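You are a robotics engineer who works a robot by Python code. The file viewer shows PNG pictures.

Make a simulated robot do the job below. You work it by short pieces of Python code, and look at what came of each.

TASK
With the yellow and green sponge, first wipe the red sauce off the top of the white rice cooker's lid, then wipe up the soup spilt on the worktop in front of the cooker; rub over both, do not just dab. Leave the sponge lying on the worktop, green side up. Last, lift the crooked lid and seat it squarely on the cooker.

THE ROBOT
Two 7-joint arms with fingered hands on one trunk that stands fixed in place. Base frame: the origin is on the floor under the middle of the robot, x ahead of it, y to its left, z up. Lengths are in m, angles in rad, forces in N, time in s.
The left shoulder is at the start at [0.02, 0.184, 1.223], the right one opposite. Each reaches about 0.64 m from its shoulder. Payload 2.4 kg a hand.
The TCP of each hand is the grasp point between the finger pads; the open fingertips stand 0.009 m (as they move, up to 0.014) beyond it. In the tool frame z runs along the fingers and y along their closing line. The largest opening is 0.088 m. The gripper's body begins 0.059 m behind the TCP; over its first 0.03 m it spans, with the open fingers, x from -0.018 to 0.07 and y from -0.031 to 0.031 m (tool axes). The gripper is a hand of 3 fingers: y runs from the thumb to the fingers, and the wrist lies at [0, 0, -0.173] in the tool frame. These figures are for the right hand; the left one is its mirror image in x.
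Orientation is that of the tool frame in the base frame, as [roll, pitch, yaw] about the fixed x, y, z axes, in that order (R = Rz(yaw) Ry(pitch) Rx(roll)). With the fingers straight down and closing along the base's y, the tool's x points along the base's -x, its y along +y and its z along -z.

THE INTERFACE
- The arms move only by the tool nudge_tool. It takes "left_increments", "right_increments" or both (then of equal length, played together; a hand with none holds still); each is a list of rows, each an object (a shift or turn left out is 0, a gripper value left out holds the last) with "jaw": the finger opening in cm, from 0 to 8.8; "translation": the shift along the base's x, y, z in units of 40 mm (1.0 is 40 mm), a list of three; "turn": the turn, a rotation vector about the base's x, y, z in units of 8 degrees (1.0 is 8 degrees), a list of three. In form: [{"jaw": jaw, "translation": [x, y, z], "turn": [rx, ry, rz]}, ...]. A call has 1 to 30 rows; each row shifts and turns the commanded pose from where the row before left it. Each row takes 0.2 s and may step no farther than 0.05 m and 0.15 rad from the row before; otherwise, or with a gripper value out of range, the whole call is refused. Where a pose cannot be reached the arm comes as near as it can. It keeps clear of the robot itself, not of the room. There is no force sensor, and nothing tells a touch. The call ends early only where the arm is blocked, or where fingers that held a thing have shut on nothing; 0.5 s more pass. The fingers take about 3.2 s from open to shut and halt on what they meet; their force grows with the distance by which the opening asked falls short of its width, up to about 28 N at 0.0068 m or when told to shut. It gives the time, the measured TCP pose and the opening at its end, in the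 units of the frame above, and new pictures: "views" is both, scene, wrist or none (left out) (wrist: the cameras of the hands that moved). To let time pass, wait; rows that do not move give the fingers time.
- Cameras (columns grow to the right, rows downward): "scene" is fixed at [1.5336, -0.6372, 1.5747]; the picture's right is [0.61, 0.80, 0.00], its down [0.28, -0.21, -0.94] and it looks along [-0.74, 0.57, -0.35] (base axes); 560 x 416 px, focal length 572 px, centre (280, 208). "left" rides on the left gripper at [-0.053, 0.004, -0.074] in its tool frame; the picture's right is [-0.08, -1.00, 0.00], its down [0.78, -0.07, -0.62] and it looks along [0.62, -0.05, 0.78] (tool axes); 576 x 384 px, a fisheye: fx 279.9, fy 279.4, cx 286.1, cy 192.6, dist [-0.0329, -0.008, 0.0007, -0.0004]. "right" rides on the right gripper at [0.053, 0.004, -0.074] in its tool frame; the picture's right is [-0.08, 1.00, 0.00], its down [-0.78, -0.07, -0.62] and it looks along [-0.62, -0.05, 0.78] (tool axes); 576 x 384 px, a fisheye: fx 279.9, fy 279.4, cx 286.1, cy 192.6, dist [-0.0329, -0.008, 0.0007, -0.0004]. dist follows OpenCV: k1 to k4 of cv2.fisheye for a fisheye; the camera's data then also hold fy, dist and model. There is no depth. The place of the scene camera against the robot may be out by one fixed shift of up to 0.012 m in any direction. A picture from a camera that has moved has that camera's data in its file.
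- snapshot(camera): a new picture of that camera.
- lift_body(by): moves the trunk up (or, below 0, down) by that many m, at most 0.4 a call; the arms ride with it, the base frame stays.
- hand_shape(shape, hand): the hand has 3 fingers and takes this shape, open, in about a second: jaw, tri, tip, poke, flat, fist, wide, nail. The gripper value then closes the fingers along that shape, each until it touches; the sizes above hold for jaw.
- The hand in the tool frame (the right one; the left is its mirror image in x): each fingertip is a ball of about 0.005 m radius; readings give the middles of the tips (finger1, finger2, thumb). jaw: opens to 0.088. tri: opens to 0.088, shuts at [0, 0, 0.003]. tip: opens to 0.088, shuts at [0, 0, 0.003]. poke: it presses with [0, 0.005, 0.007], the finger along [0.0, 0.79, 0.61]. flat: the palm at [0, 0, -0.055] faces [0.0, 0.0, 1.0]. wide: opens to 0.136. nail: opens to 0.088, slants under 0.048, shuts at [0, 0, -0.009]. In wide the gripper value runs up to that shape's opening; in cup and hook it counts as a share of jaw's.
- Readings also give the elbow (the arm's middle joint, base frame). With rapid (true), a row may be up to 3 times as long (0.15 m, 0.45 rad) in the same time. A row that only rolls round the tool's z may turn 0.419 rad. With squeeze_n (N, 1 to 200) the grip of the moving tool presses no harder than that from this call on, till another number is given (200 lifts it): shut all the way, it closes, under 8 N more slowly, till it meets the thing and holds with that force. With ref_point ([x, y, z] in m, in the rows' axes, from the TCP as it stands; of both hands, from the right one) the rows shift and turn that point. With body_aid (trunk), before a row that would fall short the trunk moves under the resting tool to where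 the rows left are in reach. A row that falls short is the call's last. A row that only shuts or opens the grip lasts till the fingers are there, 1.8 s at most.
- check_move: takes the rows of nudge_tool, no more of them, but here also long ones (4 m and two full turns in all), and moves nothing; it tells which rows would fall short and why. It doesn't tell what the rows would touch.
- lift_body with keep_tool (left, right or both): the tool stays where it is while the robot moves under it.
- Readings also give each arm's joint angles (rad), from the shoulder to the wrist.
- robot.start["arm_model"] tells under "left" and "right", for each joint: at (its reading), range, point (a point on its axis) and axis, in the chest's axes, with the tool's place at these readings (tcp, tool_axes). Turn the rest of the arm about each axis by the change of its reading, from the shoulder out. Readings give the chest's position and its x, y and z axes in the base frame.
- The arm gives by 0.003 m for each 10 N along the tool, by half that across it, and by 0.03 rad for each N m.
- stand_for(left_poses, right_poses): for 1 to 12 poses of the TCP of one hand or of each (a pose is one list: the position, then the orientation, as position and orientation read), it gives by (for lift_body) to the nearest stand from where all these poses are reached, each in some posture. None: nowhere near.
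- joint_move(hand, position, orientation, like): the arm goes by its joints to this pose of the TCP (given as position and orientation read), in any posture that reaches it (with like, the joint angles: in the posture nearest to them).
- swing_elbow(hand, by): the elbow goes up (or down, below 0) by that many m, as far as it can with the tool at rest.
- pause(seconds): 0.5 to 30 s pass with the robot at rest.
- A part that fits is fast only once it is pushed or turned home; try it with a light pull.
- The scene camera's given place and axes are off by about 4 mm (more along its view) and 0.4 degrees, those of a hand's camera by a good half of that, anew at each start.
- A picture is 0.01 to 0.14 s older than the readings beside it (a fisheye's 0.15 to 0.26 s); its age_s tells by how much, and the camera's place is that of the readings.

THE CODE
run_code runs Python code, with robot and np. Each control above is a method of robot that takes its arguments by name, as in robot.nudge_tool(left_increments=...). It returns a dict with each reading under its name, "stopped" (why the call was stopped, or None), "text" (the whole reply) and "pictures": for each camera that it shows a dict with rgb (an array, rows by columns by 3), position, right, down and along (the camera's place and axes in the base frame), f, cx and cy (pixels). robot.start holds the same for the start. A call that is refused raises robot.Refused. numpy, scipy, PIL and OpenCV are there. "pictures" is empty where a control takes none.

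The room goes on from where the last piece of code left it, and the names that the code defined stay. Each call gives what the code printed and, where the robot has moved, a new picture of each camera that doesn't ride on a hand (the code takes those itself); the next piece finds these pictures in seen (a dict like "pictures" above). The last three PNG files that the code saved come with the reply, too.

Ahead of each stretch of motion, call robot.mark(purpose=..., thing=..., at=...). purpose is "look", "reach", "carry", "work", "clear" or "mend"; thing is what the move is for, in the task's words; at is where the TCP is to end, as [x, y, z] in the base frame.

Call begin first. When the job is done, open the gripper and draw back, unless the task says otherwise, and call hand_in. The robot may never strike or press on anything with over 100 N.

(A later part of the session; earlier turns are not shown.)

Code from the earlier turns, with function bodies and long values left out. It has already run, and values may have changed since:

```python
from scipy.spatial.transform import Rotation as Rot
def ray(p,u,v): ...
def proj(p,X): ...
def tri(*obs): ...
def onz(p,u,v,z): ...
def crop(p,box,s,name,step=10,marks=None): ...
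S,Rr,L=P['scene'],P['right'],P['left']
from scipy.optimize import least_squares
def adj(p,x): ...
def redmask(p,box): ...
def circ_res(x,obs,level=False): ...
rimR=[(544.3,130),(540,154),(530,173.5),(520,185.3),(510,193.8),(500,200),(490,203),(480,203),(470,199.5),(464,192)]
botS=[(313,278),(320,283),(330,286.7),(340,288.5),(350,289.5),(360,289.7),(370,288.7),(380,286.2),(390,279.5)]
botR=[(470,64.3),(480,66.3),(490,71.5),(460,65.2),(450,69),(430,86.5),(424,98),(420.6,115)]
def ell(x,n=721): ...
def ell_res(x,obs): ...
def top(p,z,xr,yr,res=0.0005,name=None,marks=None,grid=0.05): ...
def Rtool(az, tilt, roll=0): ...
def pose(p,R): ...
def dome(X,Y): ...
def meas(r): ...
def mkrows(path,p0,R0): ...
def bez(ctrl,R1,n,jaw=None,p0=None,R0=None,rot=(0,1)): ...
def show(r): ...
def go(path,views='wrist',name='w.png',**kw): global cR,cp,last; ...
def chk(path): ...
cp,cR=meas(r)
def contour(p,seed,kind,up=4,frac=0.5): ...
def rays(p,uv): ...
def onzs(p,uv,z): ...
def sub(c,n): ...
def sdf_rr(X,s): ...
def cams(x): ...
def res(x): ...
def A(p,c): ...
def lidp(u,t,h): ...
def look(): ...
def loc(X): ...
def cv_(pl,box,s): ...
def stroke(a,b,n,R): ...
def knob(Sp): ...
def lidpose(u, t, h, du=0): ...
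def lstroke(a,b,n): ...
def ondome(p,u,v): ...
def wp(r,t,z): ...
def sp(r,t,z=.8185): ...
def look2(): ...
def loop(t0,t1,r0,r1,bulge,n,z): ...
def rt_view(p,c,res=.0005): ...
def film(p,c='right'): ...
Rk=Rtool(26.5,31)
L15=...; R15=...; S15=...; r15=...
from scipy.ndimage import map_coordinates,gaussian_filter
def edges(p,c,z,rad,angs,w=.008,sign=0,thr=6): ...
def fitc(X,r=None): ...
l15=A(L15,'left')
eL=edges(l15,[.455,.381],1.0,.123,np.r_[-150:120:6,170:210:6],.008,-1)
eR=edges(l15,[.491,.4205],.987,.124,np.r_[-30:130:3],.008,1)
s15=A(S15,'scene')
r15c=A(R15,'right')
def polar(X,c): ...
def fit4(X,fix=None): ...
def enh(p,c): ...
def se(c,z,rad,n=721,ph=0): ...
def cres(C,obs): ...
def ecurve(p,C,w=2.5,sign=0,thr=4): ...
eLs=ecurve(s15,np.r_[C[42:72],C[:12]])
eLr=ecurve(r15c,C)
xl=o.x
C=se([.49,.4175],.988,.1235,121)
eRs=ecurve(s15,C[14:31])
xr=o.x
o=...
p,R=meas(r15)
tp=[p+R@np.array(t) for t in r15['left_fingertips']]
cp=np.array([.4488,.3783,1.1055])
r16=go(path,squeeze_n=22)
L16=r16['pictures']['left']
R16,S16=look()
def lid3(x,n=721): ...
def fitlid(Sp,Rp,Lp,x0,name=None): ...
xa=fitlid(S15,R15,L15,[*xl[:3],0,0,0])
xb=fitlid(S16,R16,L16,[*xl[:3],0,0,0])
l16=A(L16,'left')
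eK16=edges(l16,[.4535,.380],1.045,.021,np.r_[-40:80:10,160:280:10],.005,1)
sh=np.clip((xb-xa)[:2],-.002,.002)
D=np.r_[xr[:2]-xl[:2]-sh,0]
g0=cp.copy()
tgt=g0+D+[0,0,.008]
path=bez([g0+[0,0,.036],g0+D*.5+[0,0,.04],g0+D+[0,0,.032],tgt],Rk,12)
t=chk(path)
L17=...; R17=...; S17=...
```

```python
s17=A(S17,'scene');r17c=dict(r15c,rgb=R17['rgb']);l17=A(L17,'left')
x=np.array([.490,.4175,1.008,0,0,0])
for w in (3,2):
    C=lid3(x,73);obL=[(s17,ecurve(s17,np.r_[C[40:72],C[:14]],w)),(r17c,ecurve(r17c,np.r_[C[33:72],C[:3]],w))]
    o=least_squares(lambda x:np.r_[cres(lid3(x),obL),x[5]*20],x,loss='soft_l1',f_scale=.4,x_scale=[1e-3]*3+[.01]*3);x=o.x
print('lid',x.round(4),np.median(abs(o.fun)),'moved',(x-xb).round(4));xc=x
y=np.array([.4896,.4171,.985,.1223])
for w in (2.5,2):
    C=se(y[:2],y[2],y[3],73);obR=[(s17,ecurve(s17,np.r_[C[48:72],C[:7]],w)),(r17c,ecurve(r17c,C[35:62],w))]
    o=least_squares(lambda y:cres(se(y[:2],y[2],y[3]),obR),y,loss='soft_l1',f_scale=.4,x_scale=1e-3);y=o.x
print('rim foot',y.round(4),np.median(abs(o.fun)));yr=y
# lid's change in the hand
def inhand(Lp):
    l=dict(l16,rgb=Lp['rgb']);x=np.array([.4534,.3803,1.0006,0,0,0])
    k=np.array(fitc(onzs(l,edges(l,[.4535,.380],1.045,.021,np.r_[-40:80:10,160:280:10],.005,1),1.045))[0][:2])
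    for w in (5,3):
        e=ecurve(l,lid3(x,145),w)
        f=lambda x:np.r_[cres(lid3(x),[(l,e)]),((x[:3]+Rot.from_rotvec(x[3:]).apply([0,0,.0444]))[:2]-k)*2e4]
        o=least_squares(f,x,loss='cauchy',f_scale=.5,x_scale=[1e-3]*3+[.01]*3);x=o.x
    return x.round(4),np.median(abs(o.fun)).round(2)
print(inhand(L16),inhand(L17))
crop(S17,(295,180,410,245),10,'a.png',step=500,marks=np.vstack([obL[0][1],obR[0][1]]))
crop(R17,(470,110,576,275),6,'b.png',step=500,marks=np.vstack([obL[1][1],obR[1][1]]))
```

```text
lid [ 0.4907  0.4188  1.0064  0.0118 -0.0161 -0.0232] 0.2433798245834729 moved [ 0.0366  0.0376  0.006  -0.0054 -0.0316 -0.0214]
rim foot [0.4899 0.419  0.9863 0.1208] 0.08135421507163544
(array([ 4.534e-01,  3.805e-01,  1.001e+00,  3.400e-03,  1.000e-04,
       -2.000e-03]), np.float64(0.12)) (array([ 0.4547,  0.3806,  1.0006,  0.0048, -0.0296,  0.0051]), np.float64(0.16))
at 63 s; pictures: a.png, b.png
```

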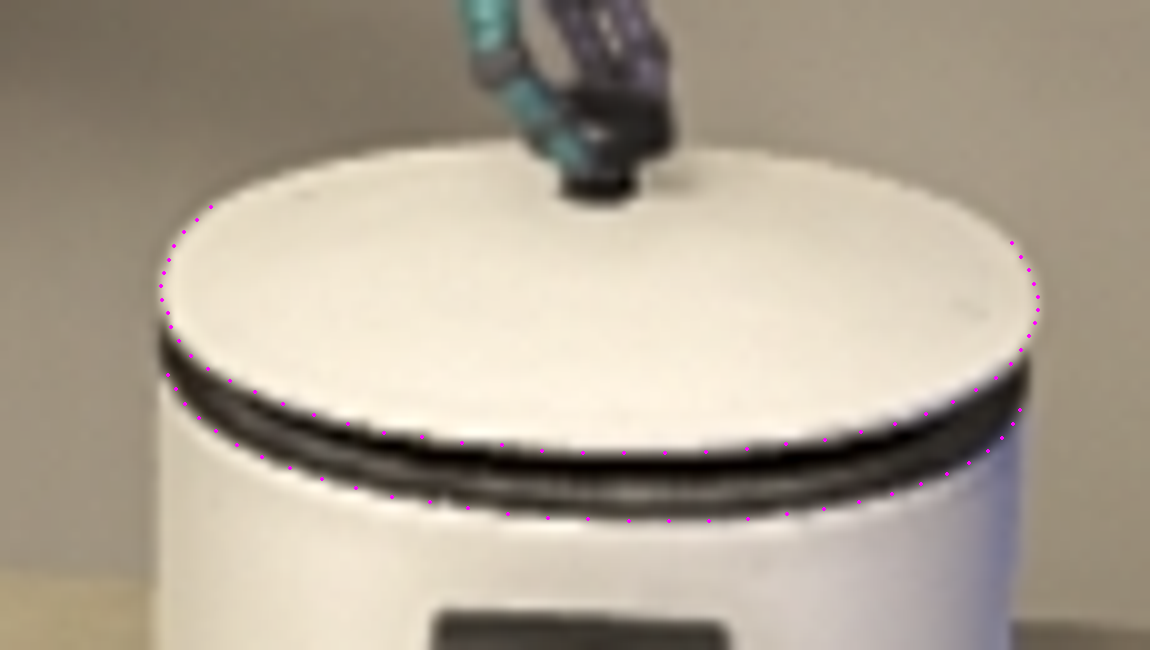

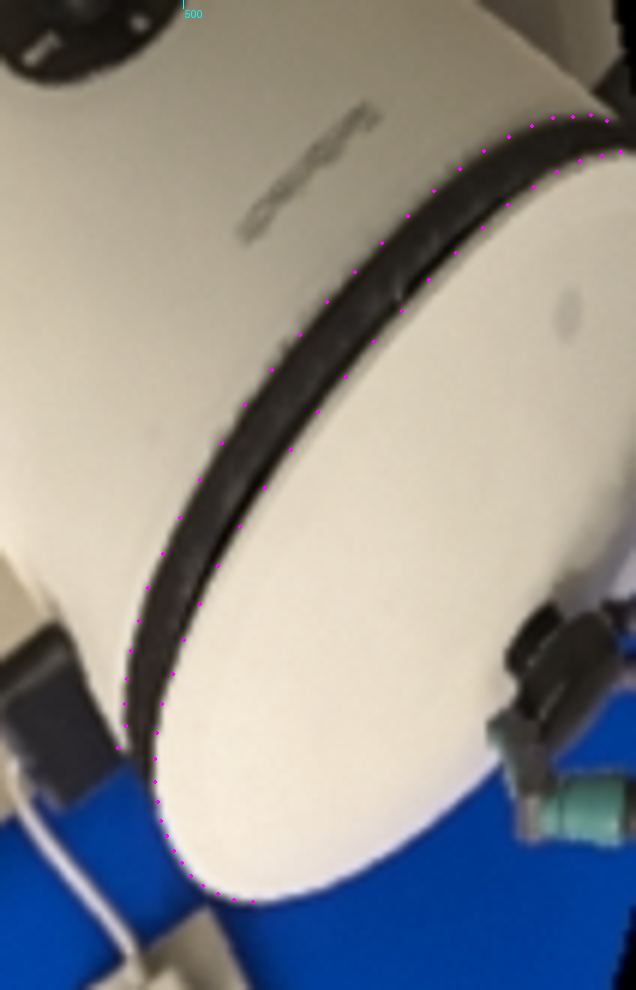

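```python
Rs=Rot.from_rotvec([0,.028,0]).as_matrix()@Rk
tgt=cp+[0,-.0005,-.0165]
path=bez([tgt],Rs,6,rot=(0,.45))
t=chk(path)
if 'every row is in reach' in t['text']:
    robot.mark(purpose='carry',thing="lid, seated squarely on the rice cooker",at=[float(v) for v in tgt])
    r18=go(path);L18=r18['pictures']['left'];R18,S18=look()
    def lidfit2(Sp,Rp,z):
        s_=A(Sp,'scene');r_=dict(r15c,rgb=Rp['rgb']);x=np.array([.4897,.418,z,0,0,0])
        for w in (2.5,1.6):
            C=lid3(x,73);ob=[(s_,ecurve(s_,np.r_[C[40:72],C[:14]],w*.7)),(r_,ecurve(r_,np.r_[C[33:72],C[:3]],w))]
            o=least_squares(lambda x:np.r_[cres(lid3(x),ob),x[5]*20],x,loss='soft_l1',f_scale=.4,x_scale=[1e-3]*3+[.01]*3);x=o.x
        return x.round(4),np.median(abs(o.fun))
    print(lidfit2(S18,R18,.993),inhand(L18))
```

```text
every row is in reach
left fingertips at the last pose, as now bent (base frame): [[0.487, 0.443, 1.039], [0.474, 0.437, 1.031], [0.501, 0.398, 1.035]]
t 64.6 stopped None pos [0.4893 0.4181 1.0394] err mm [1.  0.7 2.1] rot err deg [-0.12 -0.06  0.11] open 0.0364
 q [2.183, 0.407, -0.195, 0.714, -0.096, -0.901, 1.609] elbow [0.2109, 0.2844, 1.1956] chest [0.0006, -0.0003, 1.0932] tips [[-0.0084, 0.0223, 0.0032], [0.0074, 0.0247, 0.0029], [0.0001, -0.0233, 0.0029]]
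(array([ 0.4891,  0.4182,  0.9937,  0.0149,  0.0033, -0.0167]), np.float64(0.25279714105039053)) (array([ 0.4546,  0.3806,  1.0005,  0.0036, -0.0271,  0.0058]), np.float64(0.15))
at 65 s; pictures: scene, w.png, a.png, b.png
```

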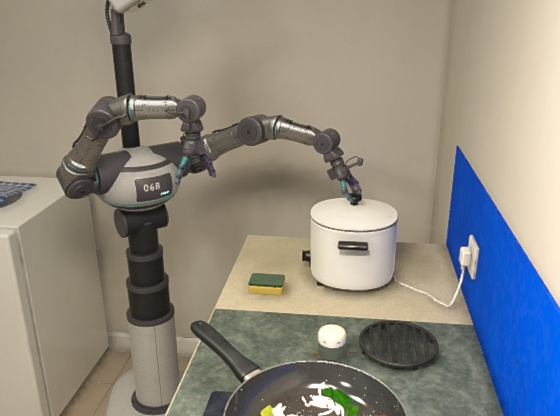

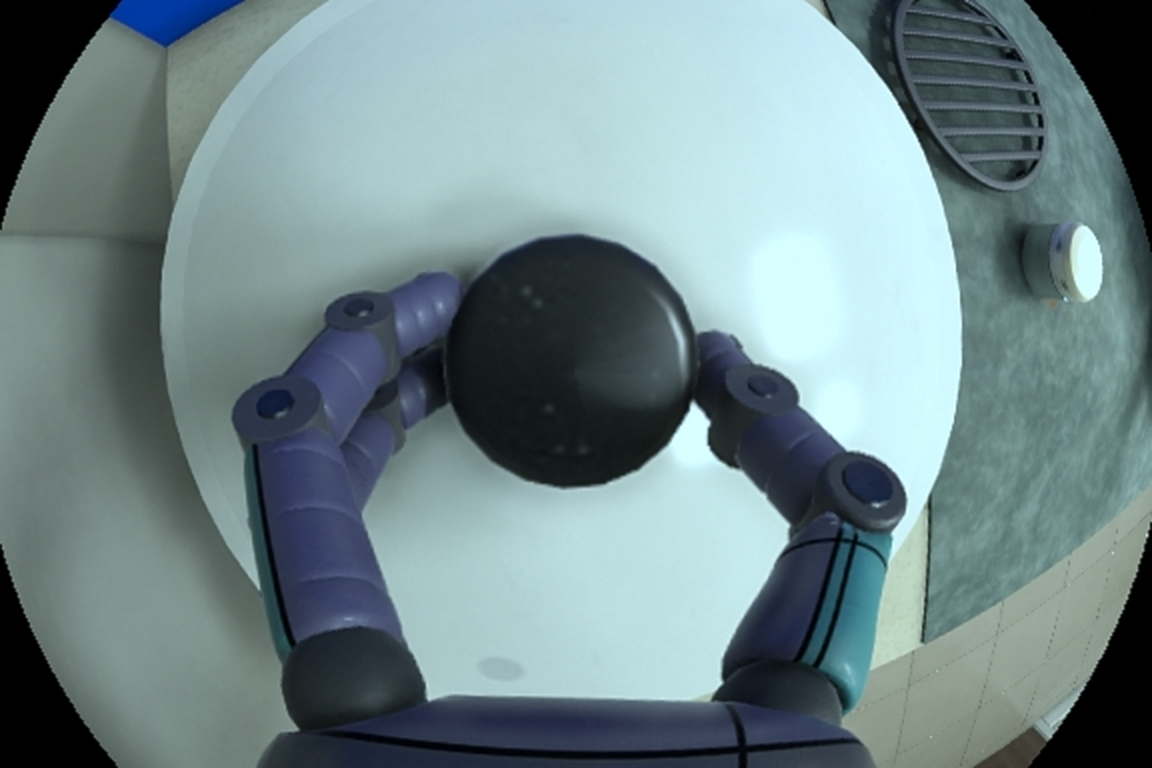

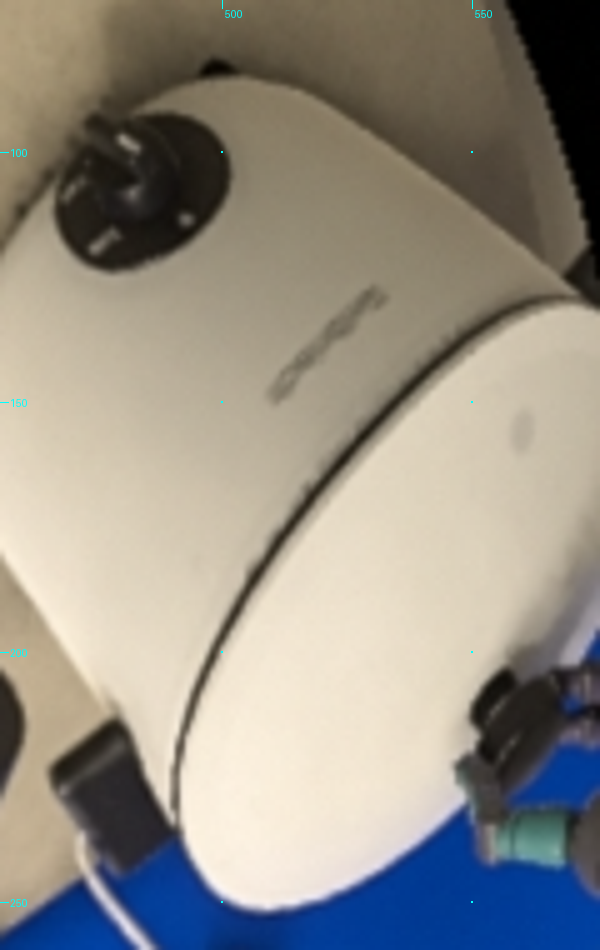

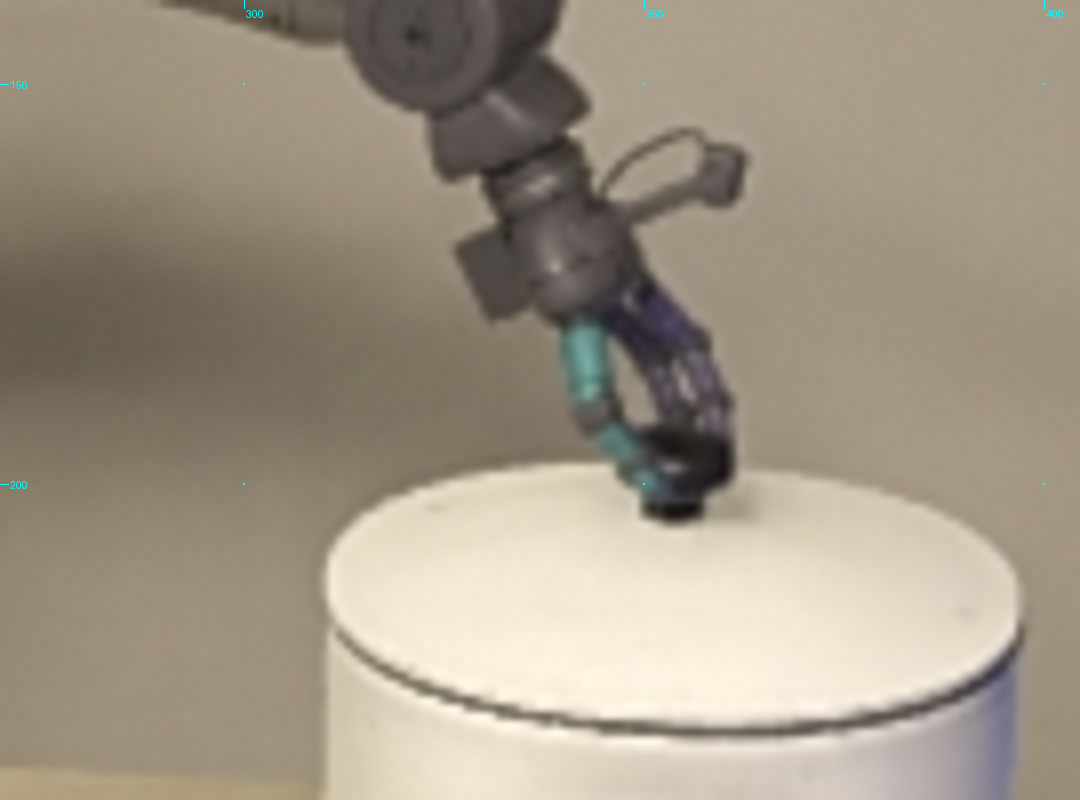

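```python
tgt=cp+[-.085,-.055,.105]
robot.mark(purpose='clear',thing="lid seated on the rice cooker",at=[float(v) for v in tgt])
path=[(cp.copy(),cR,7.0)]+bez([cp+[-.015,-.008,.06],tgt],Rs,8,jaw=8.8)
r19=go(path);L19=r19['pictures']['left'];R19,S19=look2()
print(lidfit2(S19,R19,.993),yr.round(4))
```

```text
t 68.8 stopped None pos [0.4046 0.3642 1.141 ] err mm [ 1.3  1.8 -1.3] rot err deg [-0.12 -0.06  0.11] open 0.0872
 q [2.801, 0.227, -0.305, 1.344, -0.188, -0.895, 1.719] elbow [0.1229, 0.2458, 1.3023] chest [0.0004, -0.0004, 1.0926] tips [[-0.0076, 0.0488, 0.0042], [0.0075, 0.0493, 0.0048], [0.0003, -0.0504, 0.0021]]
(array([ 0.4891,  0.4183,  0.9938,  0.0156,  0.0043, -0.0183]), np.float64(0.26456532263411875)) [0.4899 0.419  0.9863 0.1208]
at 69 s; pictures: scene, w.png, a.png, b.png
```

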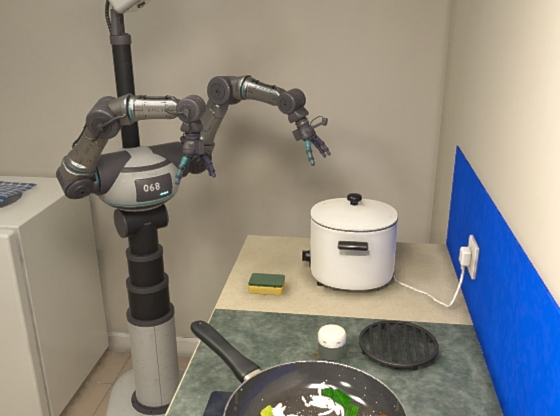

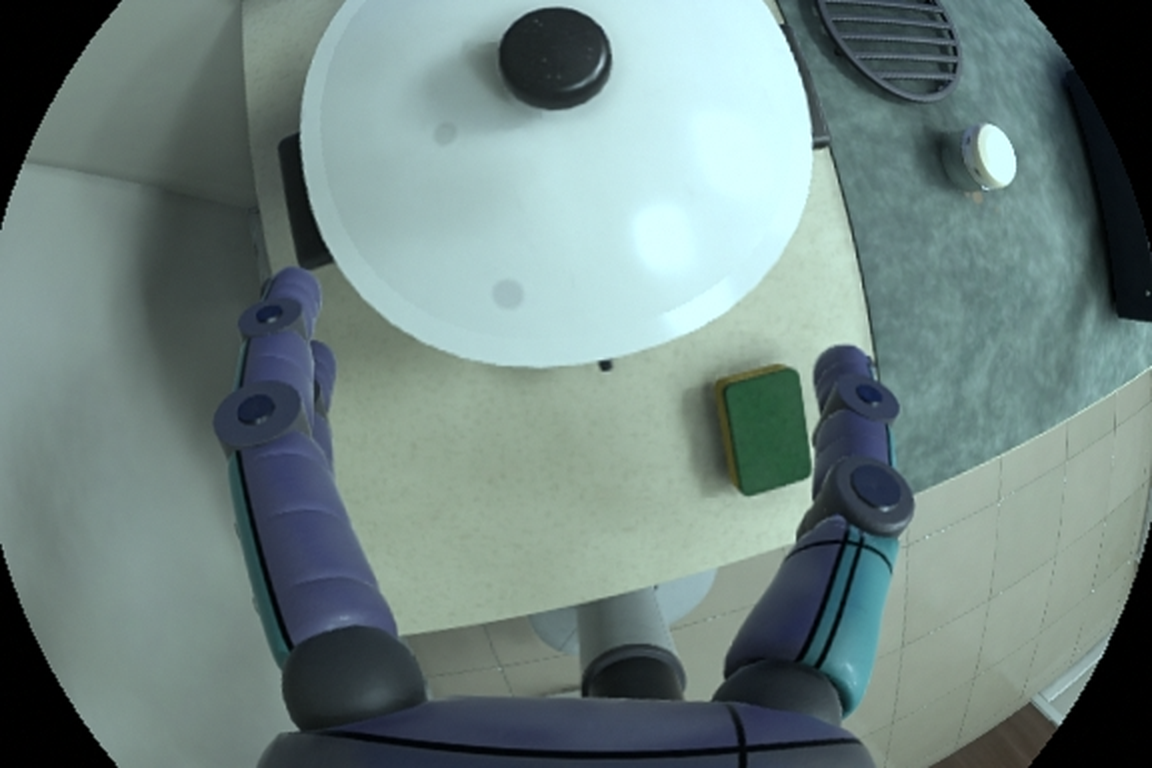

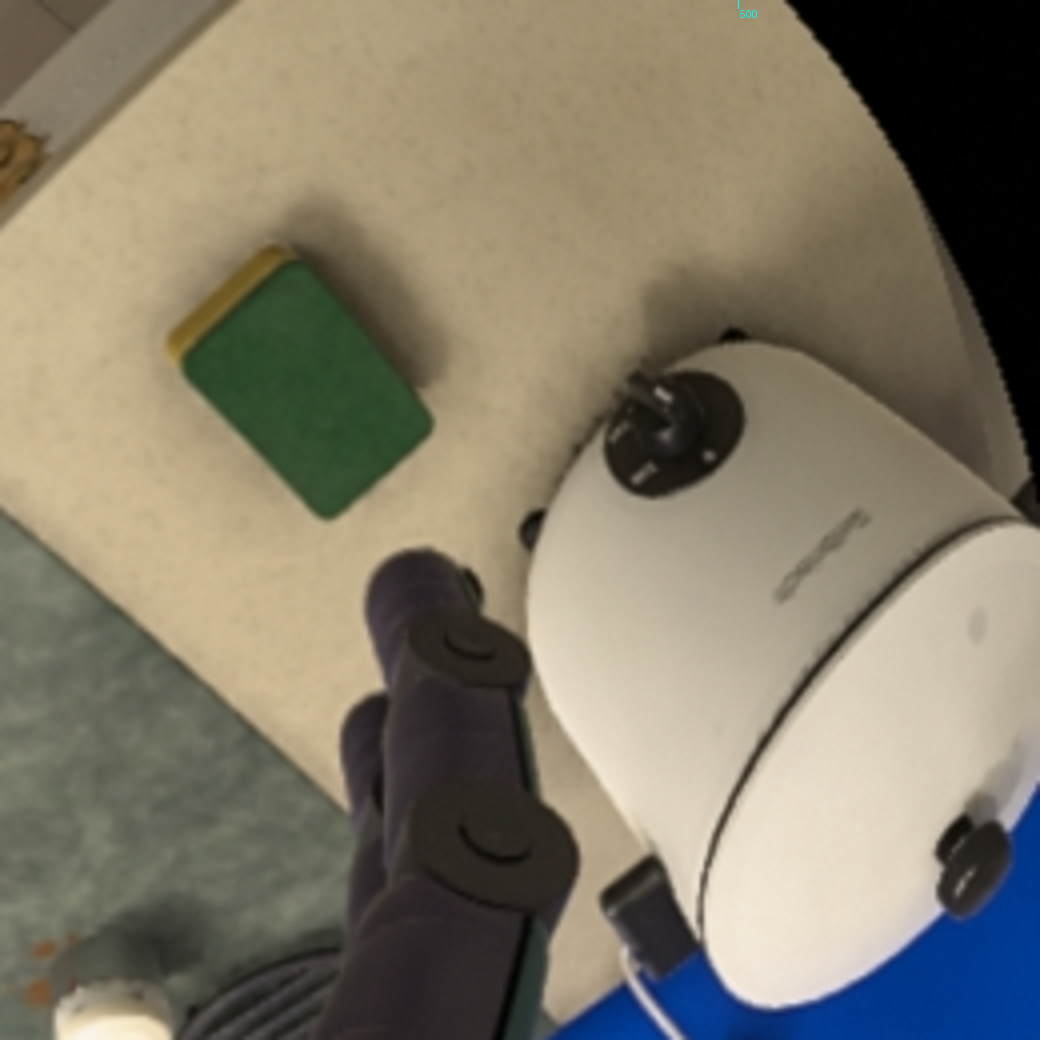

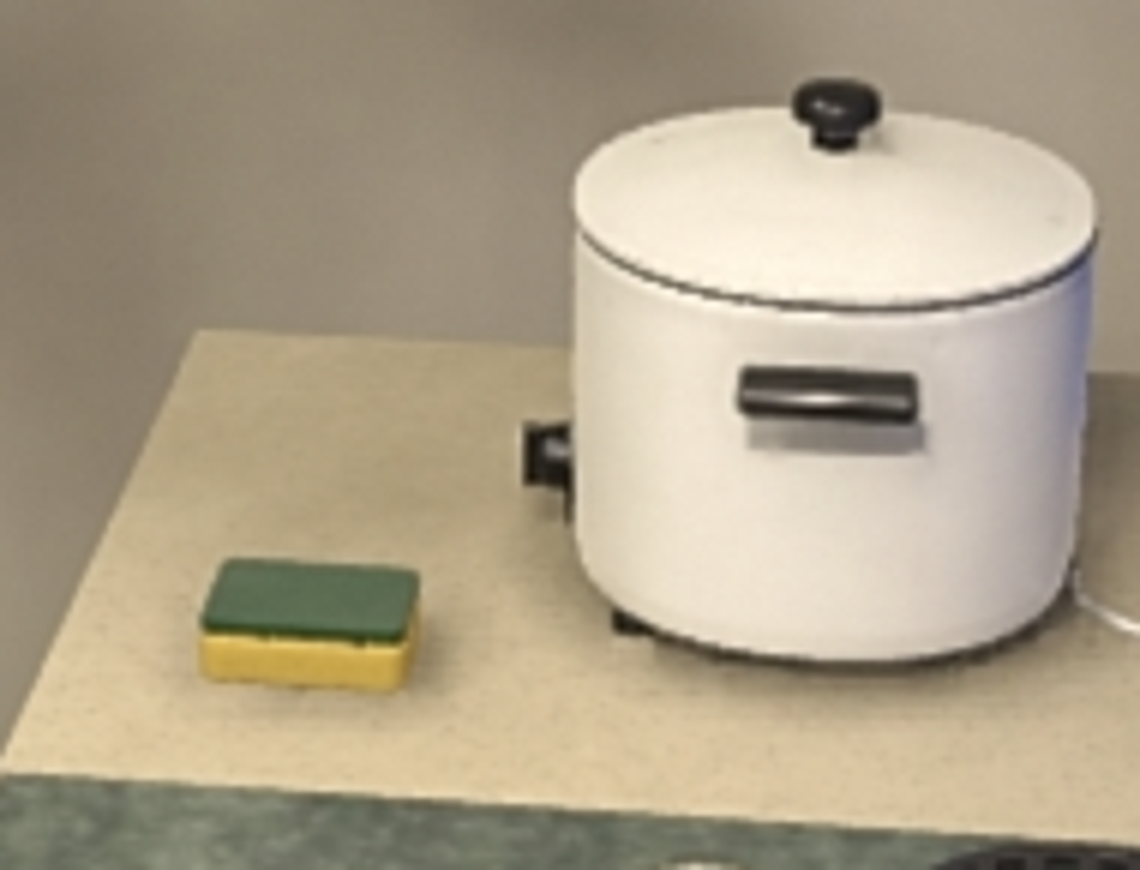

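Request:
hand_in()

```text
Handed in.
```

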